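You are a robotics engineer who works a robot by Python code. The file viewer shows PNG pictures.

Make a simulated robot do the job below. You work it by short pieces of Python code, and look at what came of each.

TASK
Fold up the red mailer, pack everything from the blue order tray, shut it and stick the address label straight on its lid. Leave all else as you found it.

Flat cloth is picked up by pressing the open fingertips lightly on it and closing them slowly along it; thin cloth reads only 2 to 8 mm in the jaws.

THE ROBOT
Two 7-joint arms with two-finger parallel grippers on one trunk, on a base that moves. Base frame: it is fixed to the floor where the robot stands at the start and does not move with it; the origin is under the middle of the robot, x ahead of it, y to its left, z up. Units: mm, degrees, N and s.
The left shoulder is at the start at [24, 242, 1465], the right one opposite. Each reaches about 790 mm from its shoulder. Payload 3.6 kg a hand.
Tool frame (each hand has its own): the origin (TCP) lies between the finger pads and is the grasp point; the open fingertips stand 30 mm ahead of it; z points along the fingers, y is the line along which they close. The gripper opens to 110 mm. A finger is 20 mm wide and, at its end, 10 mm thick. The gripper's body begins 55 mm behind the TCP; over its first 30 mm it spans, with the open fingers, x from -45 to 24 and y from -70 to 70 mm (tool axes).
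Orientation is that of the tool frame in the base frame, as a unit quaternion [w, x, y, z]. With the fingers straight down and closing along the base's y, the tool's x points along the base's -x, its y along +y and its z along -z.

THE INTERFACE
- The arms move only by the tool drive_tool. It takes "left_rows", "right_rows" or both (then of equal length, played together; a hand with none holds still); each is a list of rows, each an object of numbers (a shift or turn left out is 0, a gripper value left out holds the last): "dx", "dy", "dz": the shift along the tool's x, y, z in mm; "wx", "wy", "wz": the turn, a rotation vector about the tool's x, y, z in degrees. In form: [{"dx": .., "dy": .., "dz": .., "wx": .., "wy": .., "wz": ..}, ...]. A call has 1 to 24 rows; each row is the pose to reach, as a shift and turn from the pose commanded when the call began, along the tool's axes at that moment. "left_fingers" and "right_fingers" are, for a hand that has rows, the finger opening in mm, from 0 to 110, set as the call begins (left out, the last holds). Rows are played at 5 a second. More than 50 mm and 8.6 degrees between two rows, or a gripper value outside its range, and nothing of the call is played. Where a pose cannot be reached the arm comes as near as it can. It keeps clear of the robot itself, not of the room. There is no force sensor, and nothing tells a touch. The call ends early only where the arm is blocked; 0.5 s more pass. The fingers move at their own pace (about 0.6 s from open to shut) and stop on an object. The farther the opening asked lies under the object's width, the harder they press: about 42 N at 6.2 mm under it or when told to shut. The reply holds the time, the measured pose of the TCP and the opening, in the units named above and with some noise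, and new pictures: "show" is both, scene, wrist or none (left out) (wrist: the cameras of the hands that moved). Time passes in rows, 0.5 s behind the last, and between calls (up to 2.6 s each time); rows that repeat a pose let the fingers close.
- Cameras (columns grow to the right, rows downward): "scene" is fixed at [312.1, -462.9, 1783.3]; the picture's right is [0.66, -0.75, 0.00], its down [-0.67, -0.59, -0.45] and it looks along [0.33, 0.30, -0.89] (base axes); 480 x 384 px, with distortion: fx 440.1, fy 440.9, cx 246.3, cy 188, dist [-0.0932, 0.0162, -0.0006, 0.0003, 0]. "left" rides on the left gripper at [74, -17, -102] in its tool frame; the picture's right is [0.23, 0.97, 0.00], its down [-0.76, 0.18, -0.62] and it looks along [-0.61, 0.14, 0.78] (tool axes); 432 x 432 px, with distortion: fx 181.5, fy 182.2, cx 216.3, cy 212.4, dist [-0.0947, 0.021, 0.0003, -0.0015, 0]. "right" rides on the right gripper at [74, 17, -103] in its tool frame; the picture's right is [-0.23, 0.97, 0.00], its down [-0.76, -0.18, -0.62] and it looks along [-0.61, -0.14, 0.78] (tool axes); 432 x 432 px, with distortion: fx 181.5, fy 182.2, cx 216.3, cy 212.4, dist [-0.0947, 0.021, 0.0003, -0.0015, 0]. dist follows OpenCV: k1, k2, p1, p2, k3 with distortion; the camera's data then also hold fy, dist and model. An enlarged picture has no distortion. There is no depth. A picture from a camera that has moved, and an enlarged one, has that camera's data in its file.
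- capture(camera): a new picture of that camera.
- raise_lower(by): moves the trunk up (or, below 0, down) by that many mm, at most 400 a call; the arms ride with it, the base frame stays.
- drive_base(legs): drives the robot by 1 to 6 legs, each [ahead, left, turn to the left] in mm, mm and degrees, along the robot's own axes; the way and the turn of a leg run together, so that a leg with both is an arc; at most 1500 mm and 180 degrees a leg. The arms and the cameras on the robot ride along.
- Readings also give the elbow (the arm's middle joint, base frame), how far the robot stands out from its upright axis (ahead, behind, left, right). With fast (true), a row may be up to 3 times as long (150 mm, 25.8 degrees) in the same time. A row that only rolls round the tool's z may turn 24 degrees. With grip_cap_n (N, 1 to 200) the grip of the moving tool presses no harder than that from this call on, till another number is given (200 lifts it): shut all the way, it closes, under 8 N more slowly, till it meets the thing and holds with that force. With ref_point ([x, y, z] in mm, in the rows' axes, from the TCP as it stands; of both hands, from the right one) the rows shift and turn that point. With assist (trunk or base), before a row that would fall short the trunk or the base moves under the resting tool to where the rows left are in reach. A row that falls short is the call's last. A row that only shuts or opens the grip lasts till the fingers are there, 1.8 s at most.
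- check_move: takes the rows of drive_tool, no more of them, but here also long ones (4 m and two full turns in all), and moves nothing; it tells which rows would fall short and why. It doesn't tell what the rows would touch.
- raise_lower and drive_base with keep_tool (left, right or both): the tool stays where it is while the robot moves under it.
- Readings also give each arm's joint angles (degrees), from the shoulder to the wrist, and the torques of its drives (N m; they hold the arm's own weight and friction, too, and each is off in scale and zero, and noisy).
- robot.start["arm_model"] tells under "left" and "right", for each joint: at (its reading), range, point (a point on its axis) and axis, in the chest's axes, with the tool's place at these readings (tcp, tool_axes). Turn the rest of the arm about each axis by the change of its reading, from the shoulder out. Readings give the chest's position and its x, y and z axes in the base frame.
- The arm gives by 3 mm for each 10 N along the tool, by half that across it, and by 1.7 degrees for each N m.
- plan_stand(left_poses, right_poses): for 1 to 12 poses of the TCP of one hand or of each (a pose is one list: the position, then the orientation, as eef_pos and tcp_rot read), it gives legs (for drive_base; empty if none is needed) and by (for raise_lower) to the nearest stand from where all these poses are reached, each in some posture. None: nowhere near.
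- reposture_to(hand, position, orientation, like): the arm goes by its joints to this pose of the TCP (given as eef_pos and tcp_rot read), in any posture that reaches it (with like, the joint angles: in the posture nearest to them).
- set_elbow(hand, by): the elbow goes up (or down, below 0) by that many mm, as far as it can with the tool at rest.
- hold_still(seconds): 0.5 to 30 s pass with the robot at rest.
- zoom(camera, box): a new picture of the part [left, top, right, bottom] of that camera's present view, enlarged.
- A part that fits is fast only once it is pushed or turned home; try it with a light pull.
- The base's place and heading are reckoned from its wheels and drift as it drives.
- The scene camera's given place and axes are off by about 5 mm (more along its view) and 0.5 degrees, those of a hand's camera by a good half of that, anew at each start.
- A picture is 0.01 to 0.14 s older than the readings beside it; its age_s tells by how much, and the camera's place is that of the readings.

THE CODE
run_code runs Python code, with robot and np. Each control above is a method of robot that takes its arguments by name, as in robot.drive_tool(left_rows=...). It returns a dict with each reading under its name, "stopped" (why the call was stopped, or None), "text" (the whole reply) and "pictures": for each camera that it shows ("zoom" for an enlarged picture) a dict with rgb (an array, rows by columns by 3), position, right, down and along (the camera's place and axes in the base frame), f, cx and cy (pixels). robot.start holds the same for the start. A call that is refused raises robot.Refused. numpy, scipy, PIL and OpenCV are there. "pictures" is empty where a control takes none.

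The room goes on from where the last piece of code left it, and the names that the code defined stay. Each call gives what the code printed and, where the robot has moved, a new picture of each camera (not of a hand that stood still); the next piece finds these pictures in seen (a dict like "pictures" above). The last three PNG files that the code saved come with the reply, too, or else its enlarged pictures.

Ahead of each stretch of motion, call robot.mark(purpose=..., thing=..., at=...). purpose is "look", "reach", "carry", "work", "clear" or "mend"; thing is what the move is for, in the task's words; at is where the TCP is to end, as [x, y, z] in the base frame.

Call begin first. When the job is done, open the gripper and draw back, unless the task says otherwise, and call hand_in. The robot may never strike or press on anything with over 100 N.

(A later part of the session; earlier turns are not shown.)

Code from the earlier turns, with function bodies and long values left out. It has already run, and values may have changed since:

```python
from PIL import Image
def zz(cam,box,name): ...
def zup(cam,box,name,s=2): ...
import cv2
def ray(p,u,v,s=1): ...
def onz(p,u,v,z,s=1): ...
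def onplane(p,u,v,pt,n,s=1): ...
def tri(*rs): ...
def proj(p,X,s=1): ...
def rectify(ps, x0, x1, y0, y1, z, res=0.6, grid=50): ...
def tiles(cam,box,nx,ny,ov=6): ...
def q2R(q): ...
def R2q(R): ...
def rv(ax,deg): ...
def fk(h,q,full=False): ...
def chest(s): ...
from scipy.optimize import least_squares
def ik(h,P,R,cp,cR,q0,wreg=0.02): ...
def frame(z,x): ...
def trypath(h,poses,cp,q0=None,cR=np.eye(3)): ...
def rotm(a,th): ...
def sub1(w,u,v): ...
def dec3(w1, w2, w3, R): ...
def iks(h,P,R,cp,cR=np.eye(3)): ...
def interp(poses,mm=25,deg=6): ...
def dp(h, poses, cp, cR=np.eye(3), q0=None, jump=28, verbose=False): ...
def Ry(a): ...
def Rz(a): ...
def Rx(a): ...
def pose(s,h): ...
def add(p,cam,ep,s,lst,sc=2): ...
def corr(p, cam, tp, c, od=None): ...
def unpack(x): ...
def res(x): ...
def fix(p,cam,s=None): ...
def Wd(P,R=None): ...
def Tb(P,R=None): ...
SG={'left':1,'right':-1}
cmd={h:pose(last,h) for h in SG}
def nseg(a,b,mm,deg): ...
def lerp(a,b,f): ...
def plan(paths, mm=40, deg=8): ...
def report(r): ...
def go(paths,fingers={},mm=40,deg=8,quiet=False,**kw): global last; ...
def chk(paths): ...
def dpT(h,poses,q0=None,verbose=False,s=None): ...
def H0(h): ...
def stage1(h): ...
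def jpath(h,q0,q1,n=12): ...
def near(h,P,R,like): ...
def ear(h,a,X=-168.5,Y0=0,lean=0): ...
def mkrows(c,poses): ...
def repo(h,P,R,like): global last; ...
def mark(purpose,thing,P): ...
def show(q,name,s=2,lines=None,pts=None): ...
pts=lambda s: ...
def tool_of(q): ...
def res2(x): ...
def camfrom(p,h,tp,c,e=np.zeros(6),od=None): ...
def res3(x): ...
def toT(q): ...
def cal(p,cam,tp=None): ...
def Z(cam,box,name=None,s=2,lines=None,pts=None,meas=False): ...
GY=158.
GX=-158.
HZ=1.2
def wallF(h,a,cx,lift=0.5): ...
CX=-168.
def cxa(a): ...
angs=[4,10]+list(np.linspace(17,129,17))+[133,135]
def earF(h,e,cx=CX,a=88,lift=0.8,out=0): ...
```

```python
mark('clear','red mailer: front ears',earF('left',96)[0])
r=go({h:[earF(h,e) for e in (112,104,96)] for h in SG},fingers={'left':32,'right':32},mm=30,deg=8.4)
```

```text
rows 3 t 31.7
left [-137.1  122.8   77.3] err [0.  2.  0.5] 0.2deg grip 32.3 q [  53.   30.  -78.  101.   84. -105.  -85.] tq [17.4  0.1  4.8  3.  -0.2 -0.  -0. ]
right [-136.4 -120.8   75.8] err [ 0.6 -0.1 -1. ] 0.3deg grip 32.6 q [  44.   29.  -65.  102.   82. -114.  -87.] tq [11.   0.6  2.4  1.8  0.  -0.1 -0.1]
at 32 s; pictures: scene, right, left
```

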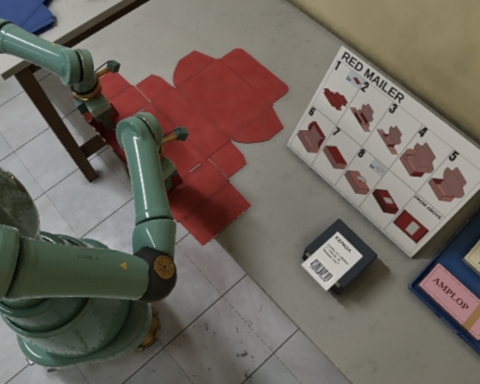

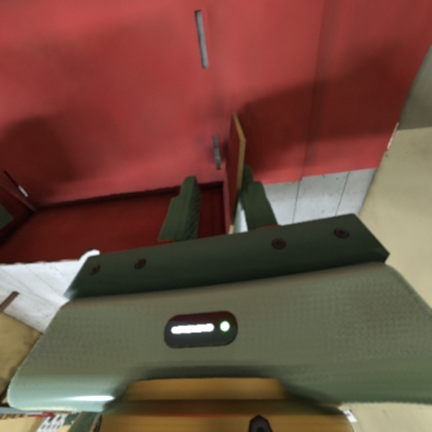

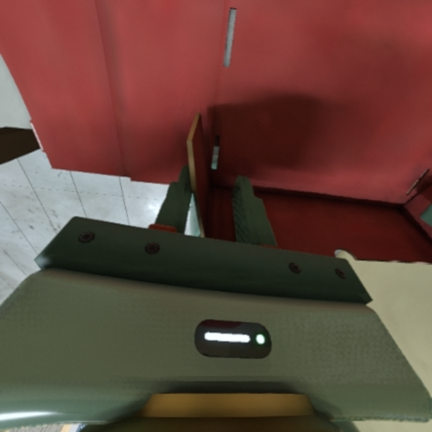

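```python
def model(bx=-83.7,by=0,yaw=0,F=0,Bk=0,eF=(0,0),eB=(0,0),so=(0,0),si=(0,0),lid=0,wing=(0,0),tuck=0,parts=None,pitch=0,bz=0):
    # returns dict of polylines in table frame (mid-plane). pairs are (left,right)
    out={}
    def about(R,p): 
        p=np.array(p,float); return lambda X:(np.array(X,float)-p)@R.T+p
    def cl(L): L=[list(p)+[0] for p in L]; return np.array(L+L[:1],float)
    out['floor']=cl([(-84.3,-127),(84.3,-127),(84.3,127),(-84.3,127)])
    fF=about(Ry(F),[-84.3,0,0]); fB=about(Ry(-Bk),[84.3,0,0]); fL=about(Ry(-lid),[167,0,0]); fT=about(Ry(-tuck),[331,0,0])
    out['front']=fF(cl([(-84.3,-125),(-166.5,-125),(-166.5,125),(-84.3,125)]))
    out['back']=fB(cl([(84.3,-125),(167,-125),(167,125),(84.3,125)]))
    out['lid']=fB(fL(cl([(167,-117.5),(331,-117.5),(331,117.5),(167,117.5)])))
    out['tuck']=fB(fL(fT(cl([(331,-112.5),(390,-112.5),(404,-106),(409,-92),(409,92),(404,106),(390,112.5),(331,112.5)]))))
    for i,s in enumerate((1,-1)):
        n='LR'[i]; E=[(87.3,124.3),(87.3,200),(91.5,204.5),(149,204.5),(161,180),(164.3,124.3)]
        out['eF'+n]=fF(about(Rx(s*eF[i]),[0,124.3*s,0])(cl([(-x,y*s) for x,y in E])))
        out['eB'+n]=fB(about(Rx(s*eB[i]),[0,124.3*s,0])(cl([(x,y*s) for x,y in E])))
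        f1=about(Rx(s*so[i]),[0,127*s,0]); f2=about(Rx(s*si[i]/2),[0,211.7*s,0]); f3=about(Rx(s*si[i]/2),[0,217.4*s,0])
        out['out'+n]=f1(cl([(-85,127*s),(-85,211.7*s),(85,211.7*s),(85,127*s)]))
        out['in'+n]=f1(f2(f3(cl([(x,y*s) for x,y in [(-80.8,217.4),(-78,299),(-60,299),(-59,302),(-30,302),(-29,299),(29,299),(30,302),(59,302),(60,299),(78,299),(80.8,217.4)]]))))
        out['wing'+n]=fB(fL(about(Rx(s*wing[i]),[0,117*s,0])(cl([(x,y*s) for x,y in [(170,117),(172,129),(179,142),(190,156),(213,175),(240,191),(299,191),(325,117)]]))))
        for k,sx in (('a',-1),('b',1)): out['slot'+n+k]=cl([(27.5*sx,119*s),(62*sx,119*s),(62*sx,123.5*s),(27.5*sx,123.5*s)])
    Rb=Rz(yaw)@Ry(pitch)
    return {k:v@Rb.T+[bx,by,HZ+bz] for k,v in out.items() if parts is None or any(k.startswith(p) for p in parts)}
M=model(F=88,eF=(75,75),parts=['front','eF','slot','out'])
a=Z('left',[120,0,370,250],'a.png',lines=M.values()); b=Z('right',[70,0,320,250],'b.png',lines=M.values())
```

```text
at 32 s; pictures: a.png, b.png
```

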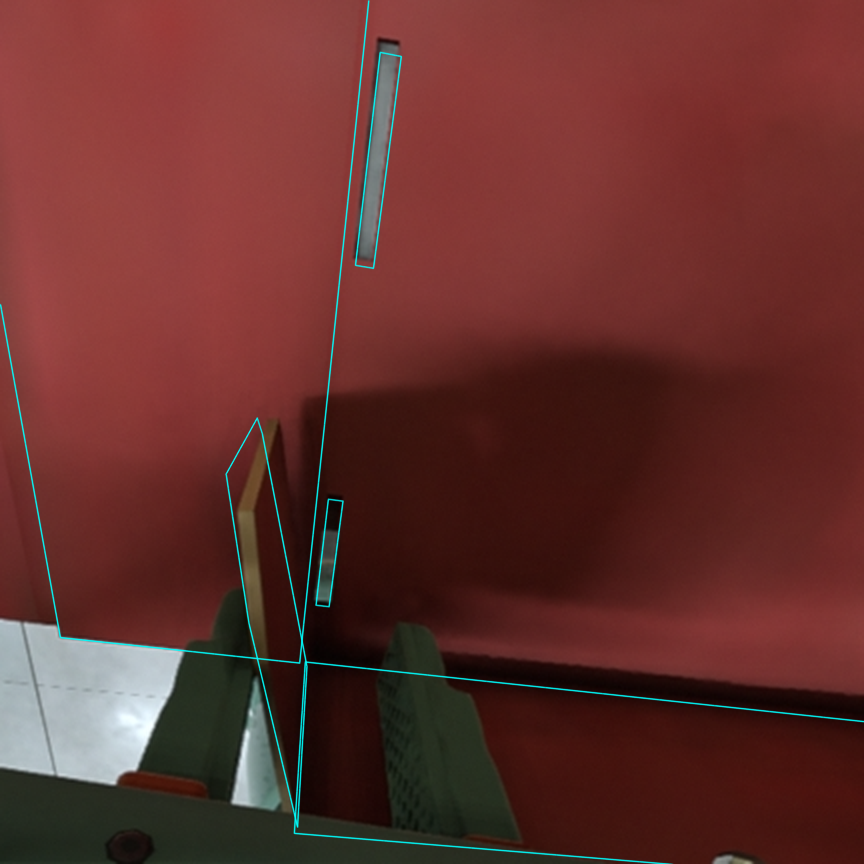

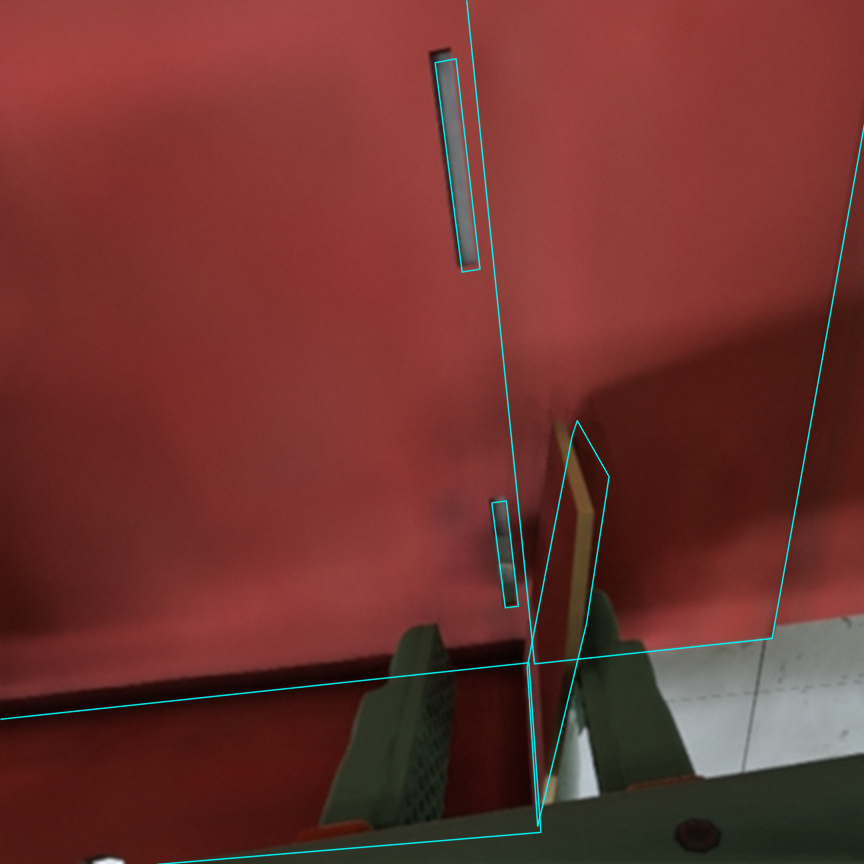

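```python
def fit(obs,free,base,s=2,prior=None):
    # obs: (pic, part, index, u, v); free: list of names like 'F','eF0'
    def mk(x):
        kw={k:(list(v) if isinstance(v,(tuple,list)) else v) for k,v in base.items()}
        for n,v in zip(free,x):
            if n[-1] in '01': kw[n[:-1]][int(n[-1])]=v
            else: kw[n]=v
        return kw
    x0_=np.array([base[n[:-1]][int(n[-1])] if n[-1] in '01' else base[n] for n in free],float)
    def f(x):
        M=model(**mk(x)); return np.concatenate([proj(q,M[p][i],s)[0]-[u,v] for q,p,i,u,v in obs]+[(x-x0_)*0.01])
    so=least_squares(f,x0_); print(dict(zip(free,so.x.round(1).tolist())),'res',so.fun[:2*len(obs)].round(0)); return mk(so.x)
kw=fit([(a,'eFL',3,587,512),(b,'eFR',3,245,512),(a,'eFL',2,560,424),(b,'eFR',2,274,420)],['F','eF0','eF1'],dict(bx=-82.5,F=88,eF=(75,75)))
kw=fit([(b,'eFR',3,245,512),(a,'eFL',3,587,512)],['F','eF0','eF1'],dict(bx=-82.5,F=88,eF=(75,75)))
print(a['position'],b['position'],proj(a,M['eFL'][3],2),proj(b,M['eFR'][3],2))
c=Z('scene',[60,80,220,208],'c.png',lines=model(**kw,parts=['front','eF','floor']).values())
```

```text
{'F': 99.3, 'eF0': 129.2, 'eF1': 129.1} res [-21.   2.  27.   3. -69.  70.  70.  75.]
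{'F': 108.9, 'eF0': 138.7, 'eF1': 138.8} res [ 2.  1.  2. -1.]
[-67.7 129.4 181.1] [ -67.  -128.6  182.6] [[225.7 473.6]] [[608.6 476.2]]
at 32 s; pictures: c.png
```

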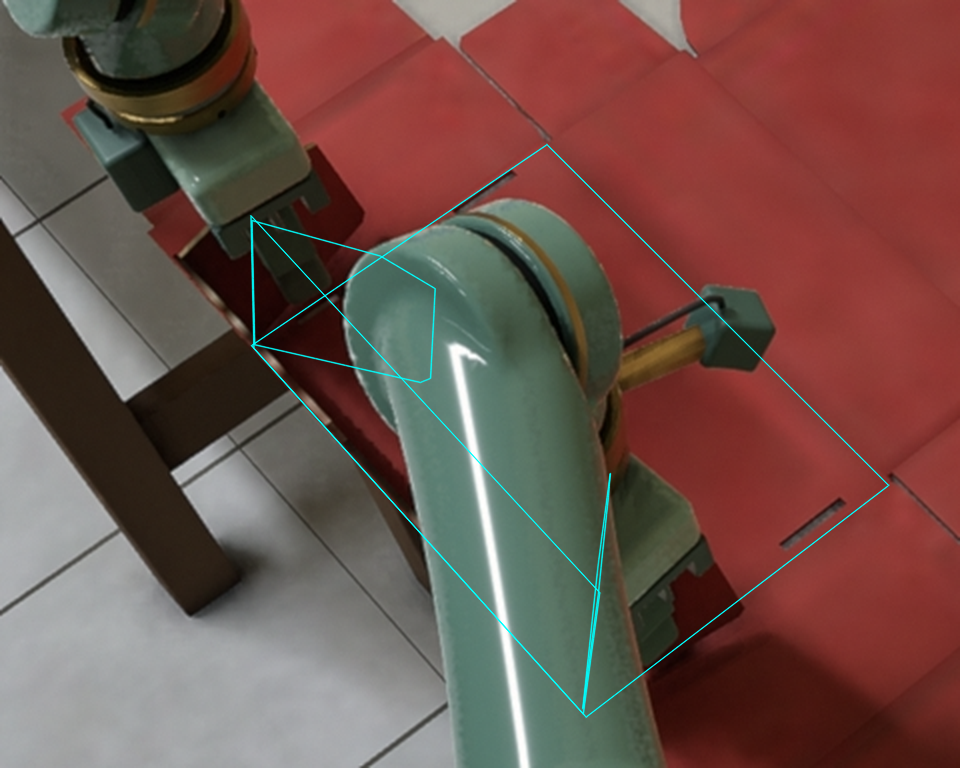

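```python
kw=fit([(b,'eFR',3,587,512),(a,'eFL',3,245,512),(b,'eFR',2,560,424),(a,'eFL',2,274,420)],['F','eF0','eF1'],dict(bx=-82.5,F=88,eF=(75,75)))
M=model(**kw,parts=['front','eF','floor'])
show(c,'c.png',lines=M.values()); show(a,'a.png',lines=M.values())
```

```text
{'F': 82.6, 'eF0': 78.4, 'eF1': 78.7} res [-0.  1.  1. -1.  0. -2. -1. -0.]
at 32 s; pictures: c.png, a.png
```

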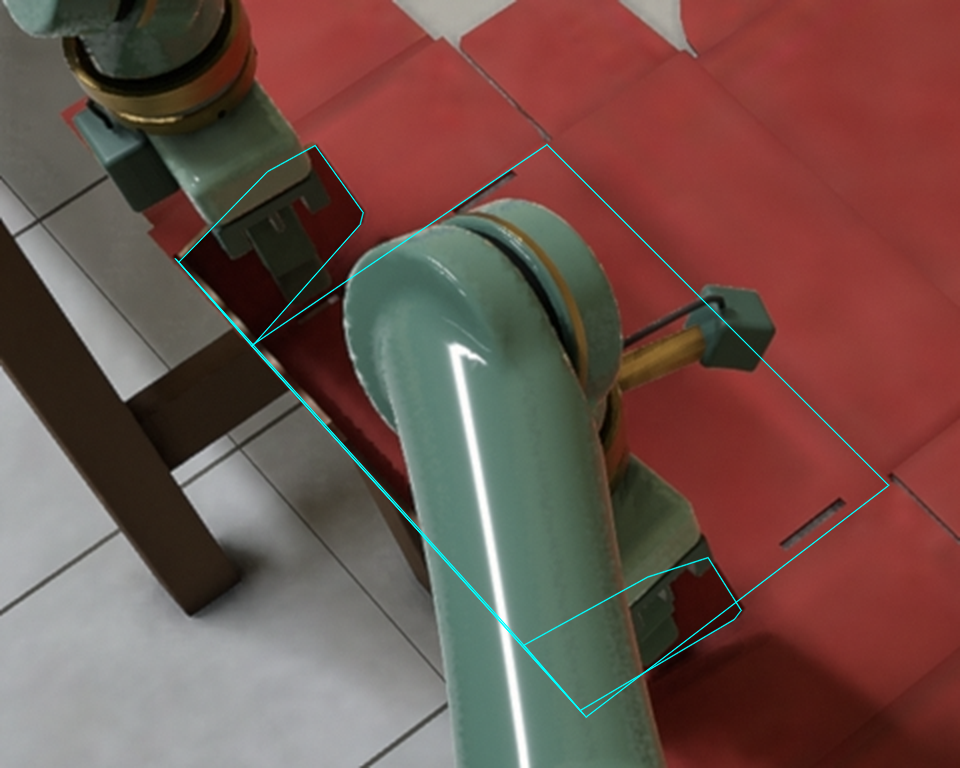

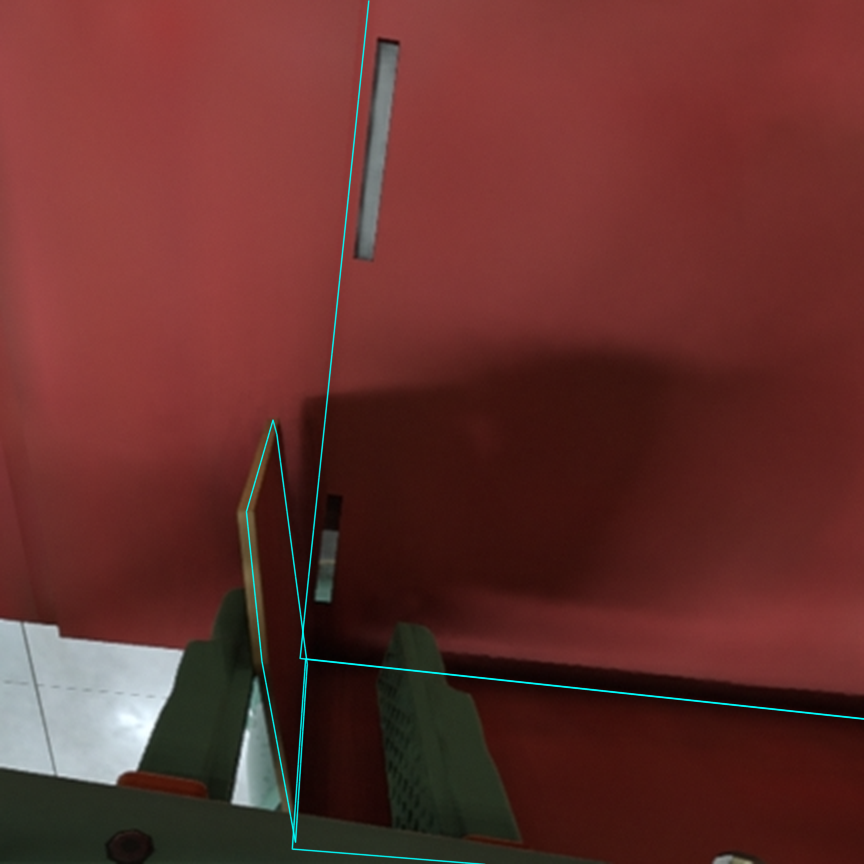

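```python
mark('clear','red mailer: front ears',earF('left',90)[0])
r=go({h:[earF(h,90)] for h in SG},fingers={'left':90,'right':90},mm=30,deg=8.4)
```

```text
rows 1 t 32.6
left [-136.8  125.5   75.8] err [ 0.   1.2 -1. ] 0.4deg grip 89.7 q [  53.   31.  -77.  101.   84. -105.  -80.] tq [16.7  0.6  4.7  2.9 -0.1 -0.   0. ]
right [-135.4 -122.8   75.7] err [ 1.5  1.5 -1.1] 0.2deg grip 89.8 q [  43.   29.  -65.  102.   82. -113.  -81.] tq [10.1  1.6  2.4  2.2 -0.2 -0.1 -0. ]
at 33 s; pictures: scene, right, left
```

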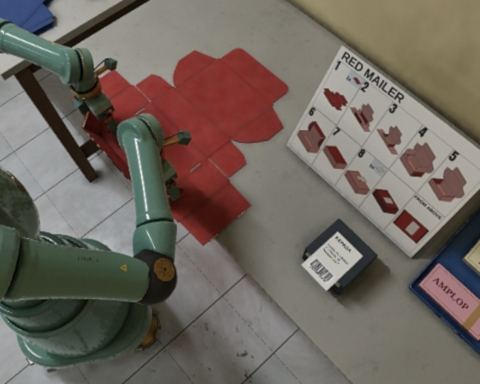

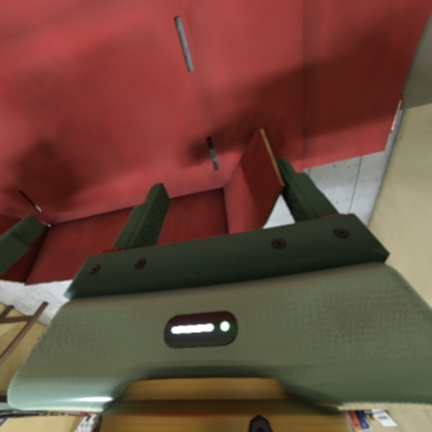

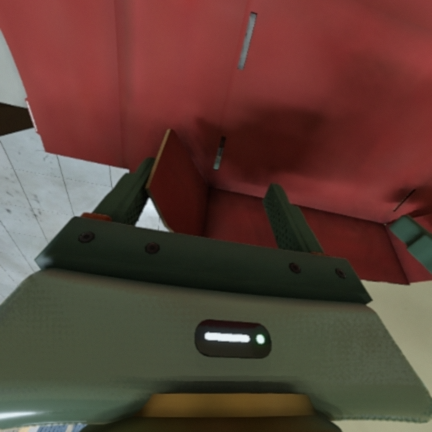

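```python
a=Z('left',[90,90,270,270],'a.png'); b=Z('right',[170,90,350,270],'b.png'); c=Z('scene',[60,80,220,208],'c.png')
```

```text
at 33 s; pictures: a.png, b.png, c.png
```

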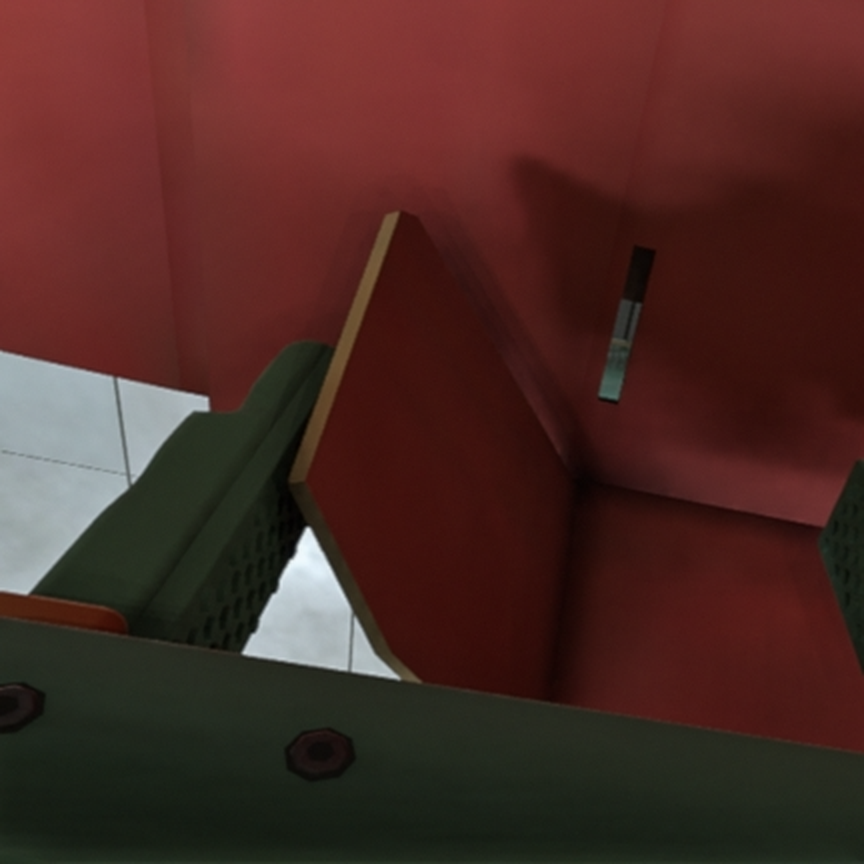

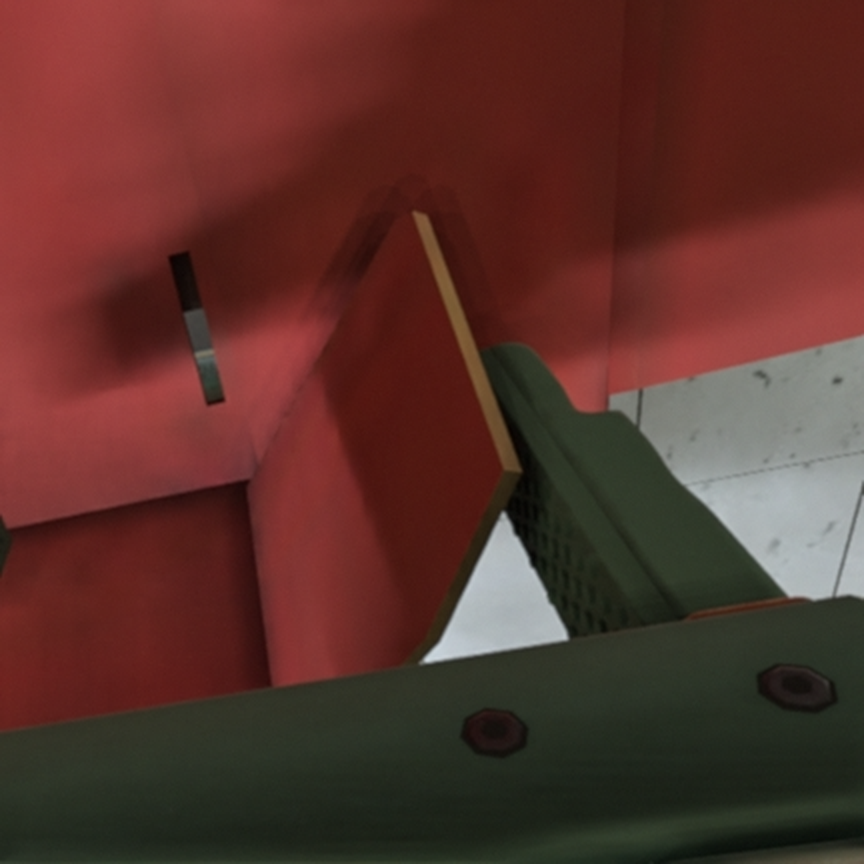

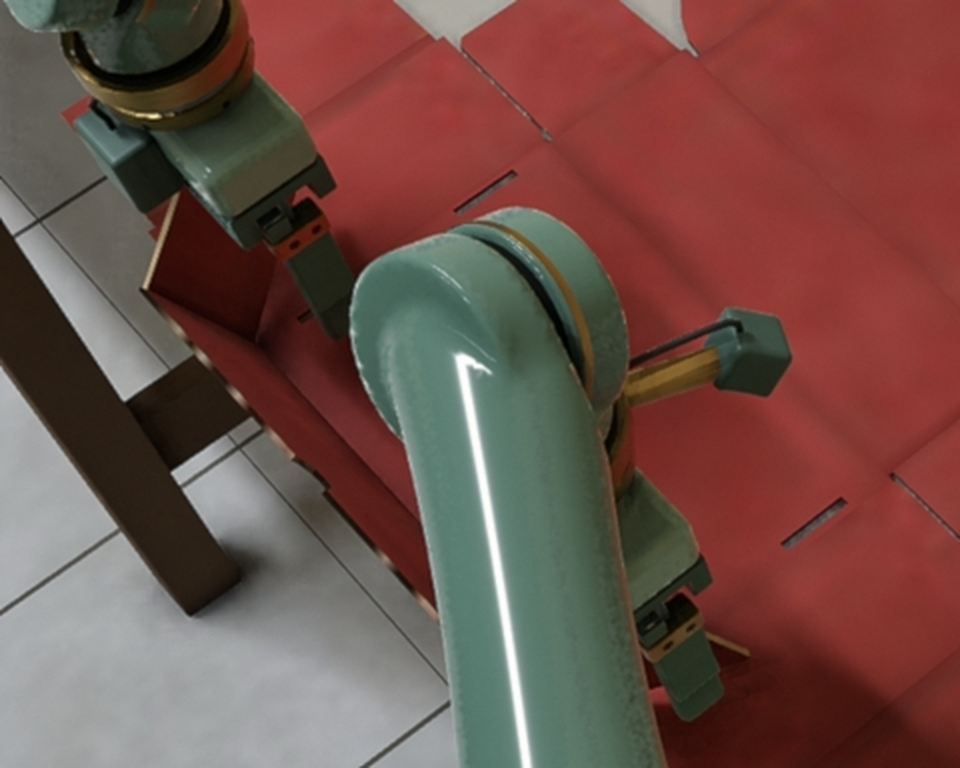

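```python
kw=fit([(b,'eFR',3,512,472),(a,'eFL',3,296,482),(b,'eFR',2,420,213),(a,'eFL',2,394,214),(c,'front',2,144,288)],['F','eF0','eF1'],dict(bx=-82.5,F=70,eF=(55,55)))
M=model(**kw); print(M['eFL'],M['eFR'])
```

```text
{'F': 68.3, 'eF0': 57.0, 'eF1': 58.7} res [-1.  1.  1. -5. -0.  4. -2.  1. -4.  3.]
[[-167.9  124.3    4. ]
 [-108.9  165.5   27.5]
 [-106.9  167.9   32.7]
 [-128.2  167.9   86.2]
 [-151.7  154.6   89.7]
 [-196.4  124.3   75.5]
 [-167.9  124.3    4. ]] [[-167.9 -124.3    4. ]
 [-107.8 -163.7   27.9]
 [-105.8 -166.    33.2]
 [-127.  -166.    86.6]
 [-150.9 -153.3   90.1]
 [-196.4 -124.3   75.5]
 [-167.9 -124.3    4. ]]
at 33 s; pictures: none, as the robot has not moved
```

```python
from matplotlib.path import Path as MPath
```

```text
Traceback (most recent call last):
  File "code37", line 1, in <module>
    from matplotlib.path import Path as MPath
ModuleNotFoundError: No module named 'matplotlib'
at 33 s; pictures: none, as the robot has not moved
```

```python
def surf(L,step=3.):
    L=np.array(L); o=L[0]; n=np.cross(L[1]-L[0],L[-2]-L[0]); n/=np.linalg.norm(n); u=(L[1]-L[0])/np.linalg.norm(L[1]-L[0]); v=np.cross(n,u)
    p2=np.stack([(L-o)@u,(L-o)@v],1).astype(np.float32); lo=p2.min(0);hi=p2.max(0)
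    G=np.array([(x,y) for x in np.arange(lo[0],hi[0],step*2) for y in np.arange(lo[1],hi[1],step*2) if cv2.pointPolygonTest(p2,(float(x),float(y)),False)>=0]).reshape(-1,2)
    E=np.concatenate([np.linspace(a_,b_,int(np.linalg.norm(b_-a_)/(step/2))+2) for a_,b_ in zip(L[:-1],L[1:])])
    return np.concatenate([o+G[:,:1]*u+G[:,1:]*v,E])
def boxes(h,w):
    B_={}; cy=-17 if h=='left' else 17
    for s,n in ((1,'+'),(-1,'-')):
        for nm,t,z0,z1,hx in (('tip',10,2,30,10),('fin',16,-45,2,10),('car',22,-55,-45,13)):
            ys=sorted([s*w/2,s*(w/2+t)]); B_[nm+n]=([-hx,ys[0],z0],[hx,ys[1],z1])
    B_['rail']=([-24,-62,-78],[24,62,-55]); B_['bump']=([-45,-25,-105],[0,25,-57]); B_['body']=([-28,-70,-118],[28,70,-76])
    B_['cam']=([66,cy-18,-130],[102,cy+18,-92]); B_['mast']=([30,cy-8,-150],[80,cy+8,-112]); B_['wrist']=([-45,-45,-230],[45,45,-118])
    return {k:(np.array(a_,float),np.array(b_,float)) for k,(a_,b_) in B_.items()}
def sdist(X,lo,hi):
    d=np.maximum(lo-X,X-hi); return np.linalg.norm(np.maximum(d,0),axis=1)+np.minimum(d.max(1),0)
def clear(h,P,R,w,M,lim=8,table=True):
    out=[]; Bx=boxes(h,w)
    for k,L in M.items():
        if k.startswith('slot'): continue
        X=((surf(L) if len(L)<40 else L)-P)@R
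        for n,(lo,hi) in Bx.items():
            d=sdist(X,lo,hi).min()-1.2
            if d<lim: out.append((n,k,round(float(d),1)))
    if table:
        for n,(lo,hi) in Bx.items():
            Cn=np.array([[x,y,z] for x in np.linspace(lo[0],hi[0],4) for y in np.linspace(lo[1],hi[1],4) for z in np.linspace(lo[2],hi[2],4)])@R.T+P
            d=sdist(Cn,np.array([-122,-1500,-30.]),np.array([700,490,0.])).min()
            if d<lim: out.append((n,'table',round(float(d),1)))
    return out
def hh(pl,wl,pr,wr):
    # hand-hand clearance
    best=(1e9,)
    for n,(lo,hi) in boxes('left',wl).items():
        X=np.array([[x,y,z] for x in np.linspace(lo[0],hi[0],5) for y in np.linspace(lo[1],hi[1],7) for z in np.linspace(lo[2],hi[2],5)])@pl[1].T+pl[0]
        X=(X-pr[0])@pr[1]
        for m,(l2,h2) in boxes('right',wr).items():
            d=sdist(X,l2,h2).min()
            if d<best[0]: best=(round(float(d),1),n,m)
    return best
CX=-166.8; KY=127.
def wall2(h,a,rr=84.,Y=KY,lift=0.3): 
    return (np.array([CX,0,HZ+lift])+Ry(a)@[-rr,Y*SG[h],0],Ry(a)@H0(h))
M=model(**kw,parts=['front','eF','out','floor'])
h='left'; c0=Tb(*cmd[h]); t1=wall2(h,68.3)
mid=lerp(c0,t1,0.5); mid=(mid[0]+[0,4,3],mid[1])
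for i,p in enumerate(interp([c0,mid,t1],10,10)): print(i,p[0],clear(h,*p,90 if i<2 else 76,M))
print(clear(h,*t1,56,M))
```

```text
0 [-136.9  124.3   76.8] [('tip-', 'eFL', 1.9), ('fin-', 'eFL', 0.2)]
1 [-143.   125.4   77.7] []
2 [-149.1  126.4   78.6] []
3 [-155.2  127.5   79.4] []
4 [-161.3  128.6   80.3] []
5 [-167.4  129.7   81.2] []
6 [-173.5  129.1   80.9] []
7 [-179.6  128.6   80.5] []
8 [-185.7  128.1   80.2] []
9 [-191.8  127.5   79.9] []
10 [-197.9  127.    79.5] []
[('tip+', 'eFL', 3.4), ('fin+', 'eFL', 5.0)]
at 33 s; pictures: none, as the robot has not moved
```

```python
mark('reach','red mailer: front wall',wall2('left',68.3)[0])
P={}
for h in SG:
    c0=Tb(*cmd[h]); t1=wall2(h,68.3); mid=lerp(c0,t1,0.5); P[h]=[(mid[0]+[0,4*SG[h],3],mid[1]),t1]
r=go(P,fingers={'left':76,'right':76},mm=30,deg=8.4)
r=go({h:[wall2(h,68.3)] for h in SG},fingers={'left':0,'right':0})
c=Z('scene',[40,60,260,236],'c.png',lines=model(bx=-82.5,F=68.3,parts=['front','eF','floor']).values())
```

```text
rows 12 t 35.4
left [-198.9  129.3   80.3] err [-1.1  2.3  0.8] 0.4deg grip 76.4 q [  29.   34.  -68.  123.   51. -112.   18.] tq [10.9  0.6  3.   4.1 -0.4 -0.1 -0. ]
right [-198.1 -127.8   79.9] err [-0.2 -0.8  0.4] 0.4deg grip 75.8 q [  16.   30.  -53.  124.   46. -114.    6.] tq [ 6.4  1.8  0.9  2.8 -0.5 -0.1 -0.1]
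rows 1 t 38.9
left [-198.   128.5   79.9] err [-0.2  1.5  0.4] 0.4deg grip 2.9 q [  29.   34.  -68.  123.   51. -111.   18.] tq [10.5  0.9  3.   4.2 -0.3  0.2 -0. ]
right [-197.9 -128.3   80. ] err [-0.  -1.3  0.5] 0.3deg grip 2.8 q [  16.   30.  -53.  124.   46. -114.    6.] tq [ 6.6  0.1  0.8  3.1 -0.3  0.4 -0.1]
at 39 s; pictures: scene, right, left, c.png
```

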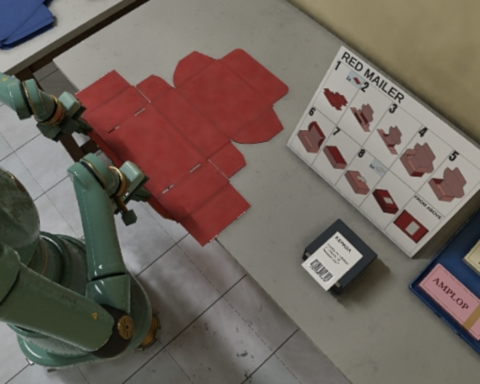

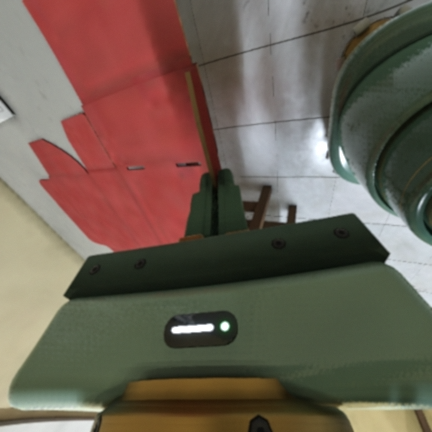

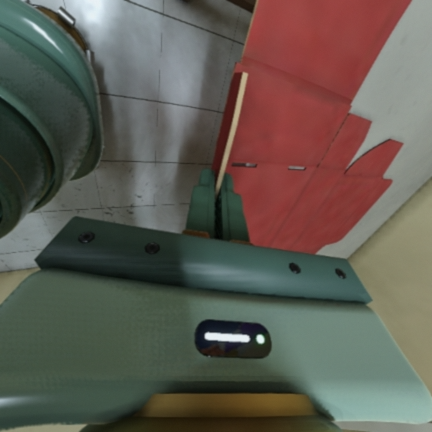

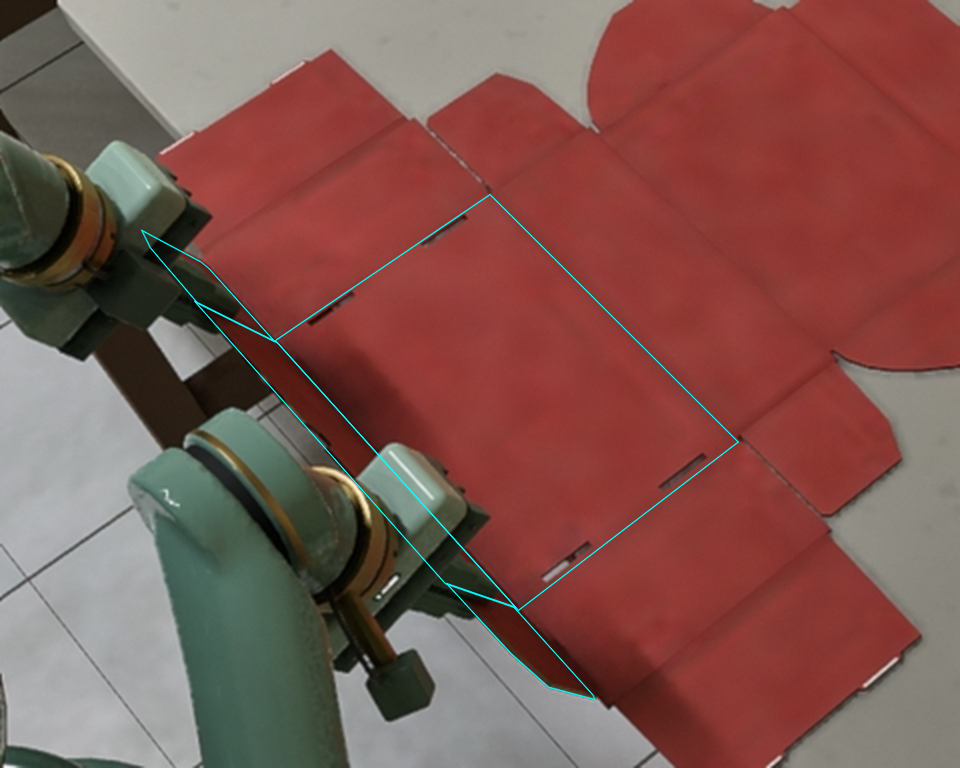

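```python
def pressF(h,F,p,w=36,rr=54,Y=KY):
    Pc=np.array([CX,Y*SG[h],HZ])+Ry(F)@[-rr,0,-1.2]
    return (Pc-Ry(p)@[30,0,-w/2],Ry(p)@H0(h))
seq=[(126,126),(131,120),(135,112),(139,104),(143,96),(147,89),(151,84),(155,84)]
for F,p in seq+[(170,84)]: print(F,p,clear('left',*pressF('left',F,p),36,model(bx=-82.5,F=F,parts=['front','eF','out','floor'])))
chk({h:[wall2(h,100),wall2(h,130)]+[pressF(h,F,p) for F,p in seq] for h in SG})
mark('work','red mailer: front wall',pressF('left',155,84)[0])
r=go({h:[wall2(h,a_) for a_ in np.linspace(74,130,8)] for h in SG},mm=30,deg=8.4)
r=go({h:[wall2(h,130)]+[pressF(h,F,p) for F,p in seq] for h in SG},fingers={'left':36,'right':36},mm=30,deg=8.4)
c=Z('scene',[40,60,260,236],'c.png',lines=model(bx=-82.5,F=155,parts=['front','eF','floor']).values())
```

```text
126 126 [('tip-', 'front', -0.0), ('fin-', 'front', 0.0), ('tip-', 'eFL', 0.0), ('fin-', 'eFL', 1.1)]
131 120 [('tip-', 'front', -0.0), ('fin-', 'front', 5.4), ('tip-', 'eFL', 0.1), ('fin-', 'eFL', 5.5)]
135 112 [('tip-', 'front', 0.0), ('tip-', 'eFL', 0.2)]
139 104 [('tip-', 'front', 0.0), ('tip-', 'eFL', 0.2)]
143 96 [('tip-', 'front', -0.0), ('tip-', 'eFL', 0.2)]
147 89 [('tip-', 'front', -0.0), ('tip-', 'eFL', 0.2)]
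151 84 [('tip-', 'front', 0.0), ('tip-', 'eFL', 0.2)]
155 84 [('tip+', 'front', 7.7), ('tip-', 'front', 0.0), ('tip-', 'eFL', 0.1)]
170 84 [('tip+', 'front', 6.6), ('tip-', 'front', 0.0), ('tip-', 'eFL', 0.0)]
every row is in reach
rows 8 t 41.3
left [-113.4  129.    65.3] err [-0.6  2.  -0.5] 0.4deg grip 2.9 q [  57.    7.  -64.   44.  126. -140.   -2.] tq [20.  -1.5  2.6  3.4  0.2  0.2  0.1]
right [-111.6 -127.4   66.1] err [ 1.2 -0.4  0.3] 0.4deg grip 2.8 q [  55.    7.  -58.   44.  124. -146.    1.] tq [14.4 -2.6  1.3  1.6  0.4  0.2  0. ]
rows 9 t 43.8
left [-103.6  128.9   56.7] err [-0.   1.9 -0.1] 0.2deg grip 35.6 q [  42.   25.  -62.   94.   73. -108.    0.] tq [15.7  0.2  3.8  3.4 -0.3  0.   0. ]
right [-104.9 -127.1   55.3] err [-1.3 -0.1 -1.5] 0.2deg grip 35.8 q [  38.   24.  -56.   95.   71. -110.   -2.] tq [10.5  0.5  2.1  2.  -0.3 -0.1 -0.1]
at 44 s; pictures: scene, right, left, c.png
```

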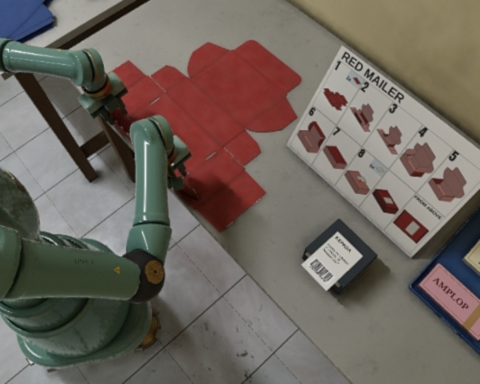

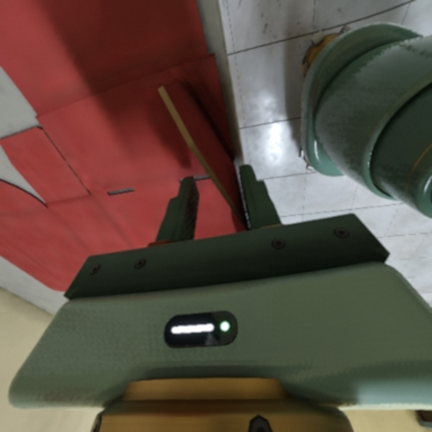

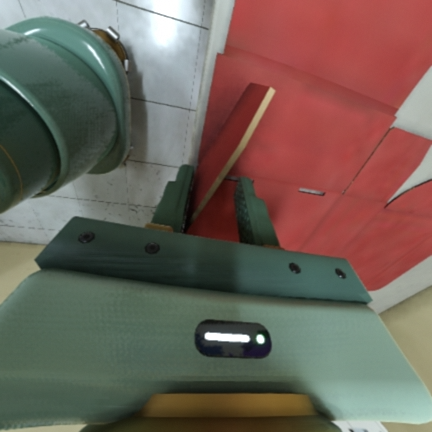

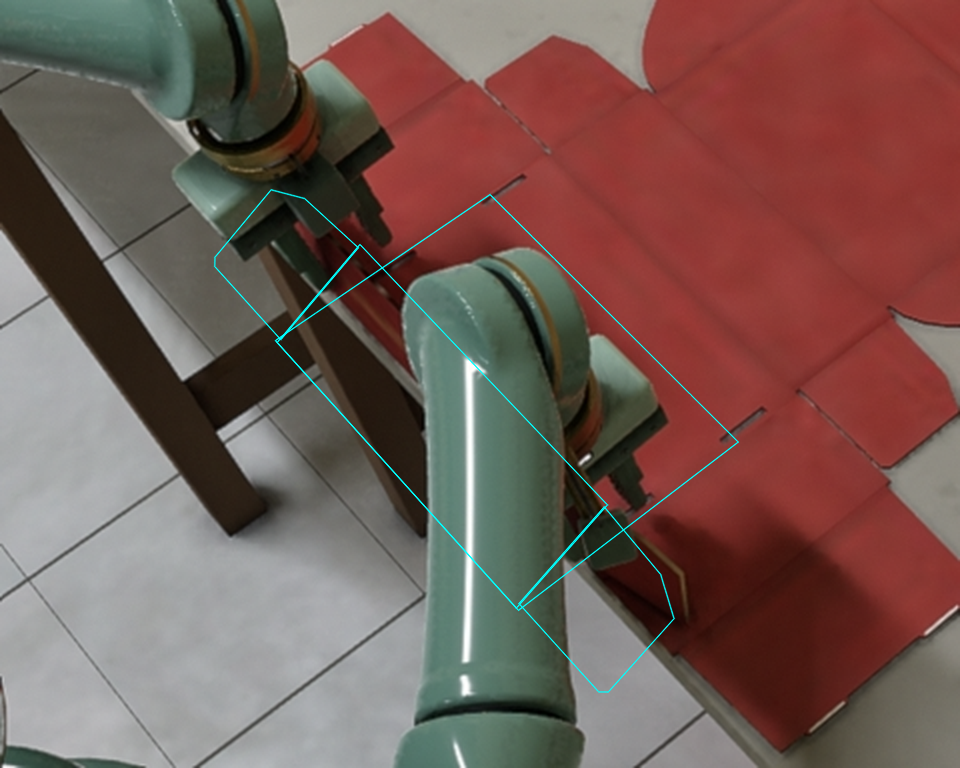

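```python
a=Z('left',[150,20,400,270],'a.png'); b=Z('right',[60,20,310,270],'b.png')
TS=[cal(p,'scene') for p in tiles('scene',[80,20,320,240],2,2)]
Image.fromarray(rectify(TS,-180,430,-320,320,2.4,0.6,50)).save('c.png')
```

```text
at 44 s; pictures: a.png, b.png, c.png
```

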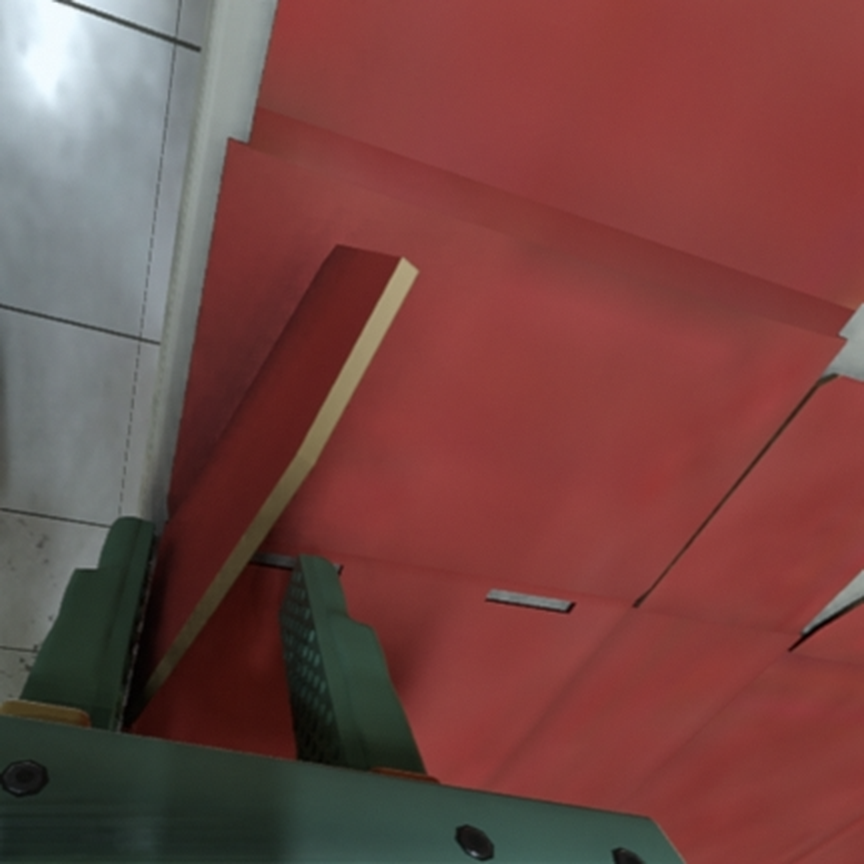

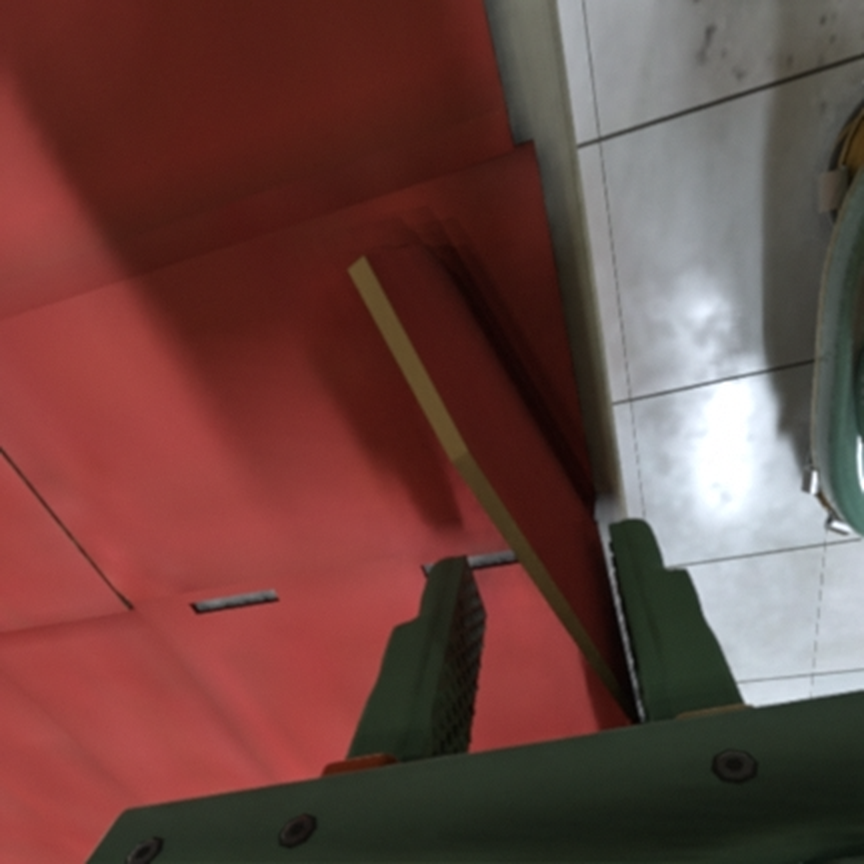

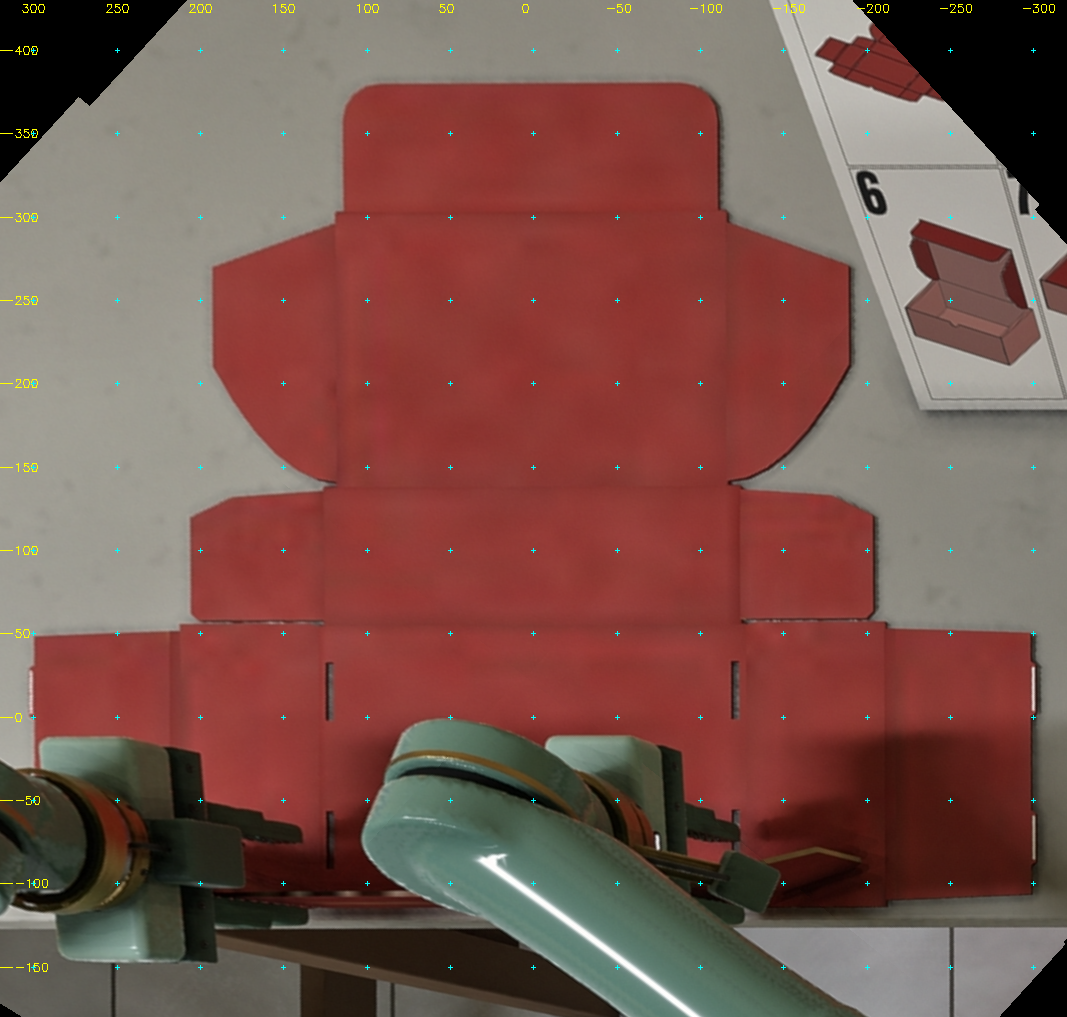

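```python
obs=[(a,'eFL',3,410,264),(a,'eFL',4,305,458),(a,'outL',1,229,139),(a,'outL',2,846,339),(a,'slotLb',2,574,602),(a,'slotLb',3,489,590),
     (b,'eFR',3,356,264),(b,'eFR',4,459,458),(b,'outR',1,533,142),(b,'slotRb',2,191,604),(b,'slotRb',3,276,590)]
kw=fit(obs,['bx','by','yaw','F','eF0','eF1'],dict(bx=-29,by=0,yaw=0,F=86,eF=(18,18)))
print(Tb(*cmd['left']))
```

```text
{'bx': -29.8, 'by': -0.1, 'yaw': 0.1, 'F': 82.6, 'eF0': 19.8, 'eF1': 19.7} res [ 2.  1. -0. -5.  3. -2. -6. -1. -1. -3.  0. -5. -1.  3.  1. -6. -3. -2.  1. -4. -0. -4.]
(array([-103.6,  127. ,   56.8]), array([[-0. ,  1. ,  0.1],
       [ 1. , -0. ,  0. ],
       [ 0. ,  0.1, -1. ]]))
at 44 s; pictures: none, as the robot has not moved
```

```python
def wall3(h,a,cx,rr=84.,Y=KY,lift=0.3,dz=0):
    return (np.array([cx,0,HZ+lift])+Ry(a)@[-rr-dz,Y*SG[h],0],Ry(a)@H0(h))
CX=-185.
def cx2(a): return -114.1+(CX+114.1)*min(1,(a-82)/45.)
fold2={h:[wall3(h,82,-114.1)]+[wall3(h,a_,cx2(a_)) for a_ in (90,98,106,114,122,128,134,140)] for h in SG}
def clampP(z,yaw=0,X=-162.): return (np.array([X,0,z]),Rz(yaw)@H0('right'))
def brake(p,c,yaw=0):  # floor pitched p, back crease at c=(X,z)
    return (np.array([c[0],0,c[1]])+Ry(p)@[-(CX+168.6+162),0,0],Ry(p)@Rz(yaw)@H0('right'))
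for yaw in (0,20):
    seq=fold2['right'][::2]+[wall3('right',140,CX,dz=45),(np.array([-170,-110,120.]),Ry(95)@H0('right')),(np.array([-235,-60,70.]),Ry(40)@Rz(yaw)@H0('right')),clampP(28,yaw,-215),clampP(28,yaw),clampP(1.5,yaw)]
    seq+=[brake(p,(-16.4-p*1.2,1.2),yaw) for p in (25,50,75,100)]+[brake(105,(-145,-60),yaw)]
    chk({'right':seq,'left':fold2['left'][::2]+[fold2['left'][-1]]*4+[wall3('left',140,CX,dz=45)]+[(np.array([-150,330,160.]),Ry(90)@H0('left'))]*6})
```

```text
left hand would fall short: row 7, 8, 9, 10 (row 7: the arm is stretched; short by 3.0 mm and 1.0 degrees; another posture of the arm reaches the last pose; with assist the robot looks for a place from which the rows are in reach)
right hand would fall short: row 6, 8 (row 6: the arm is stretched; short by 41.0 mm and 1.0 degrees; another posture of the arm reaches the last pose; with assist the robot looks for a place from which the rows are in reach)
left hand would fall short: row 7, 8, 9, 10 (row 7: the arm is stretched; short by 3.0 mm and 1.0 degrees; another posture of the arm reaches the last pose; with assist the robot looks for a place from which the rows are in reach)
right hand would fall short: row 6 (row 6: the arm is stretched; short by 41.0 mm and 1.0 degrees; another posture of the arm reaches the last pose; with assist the robot looks for a place from which the rows are in reach)
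at 44 s; pictures: scene
```

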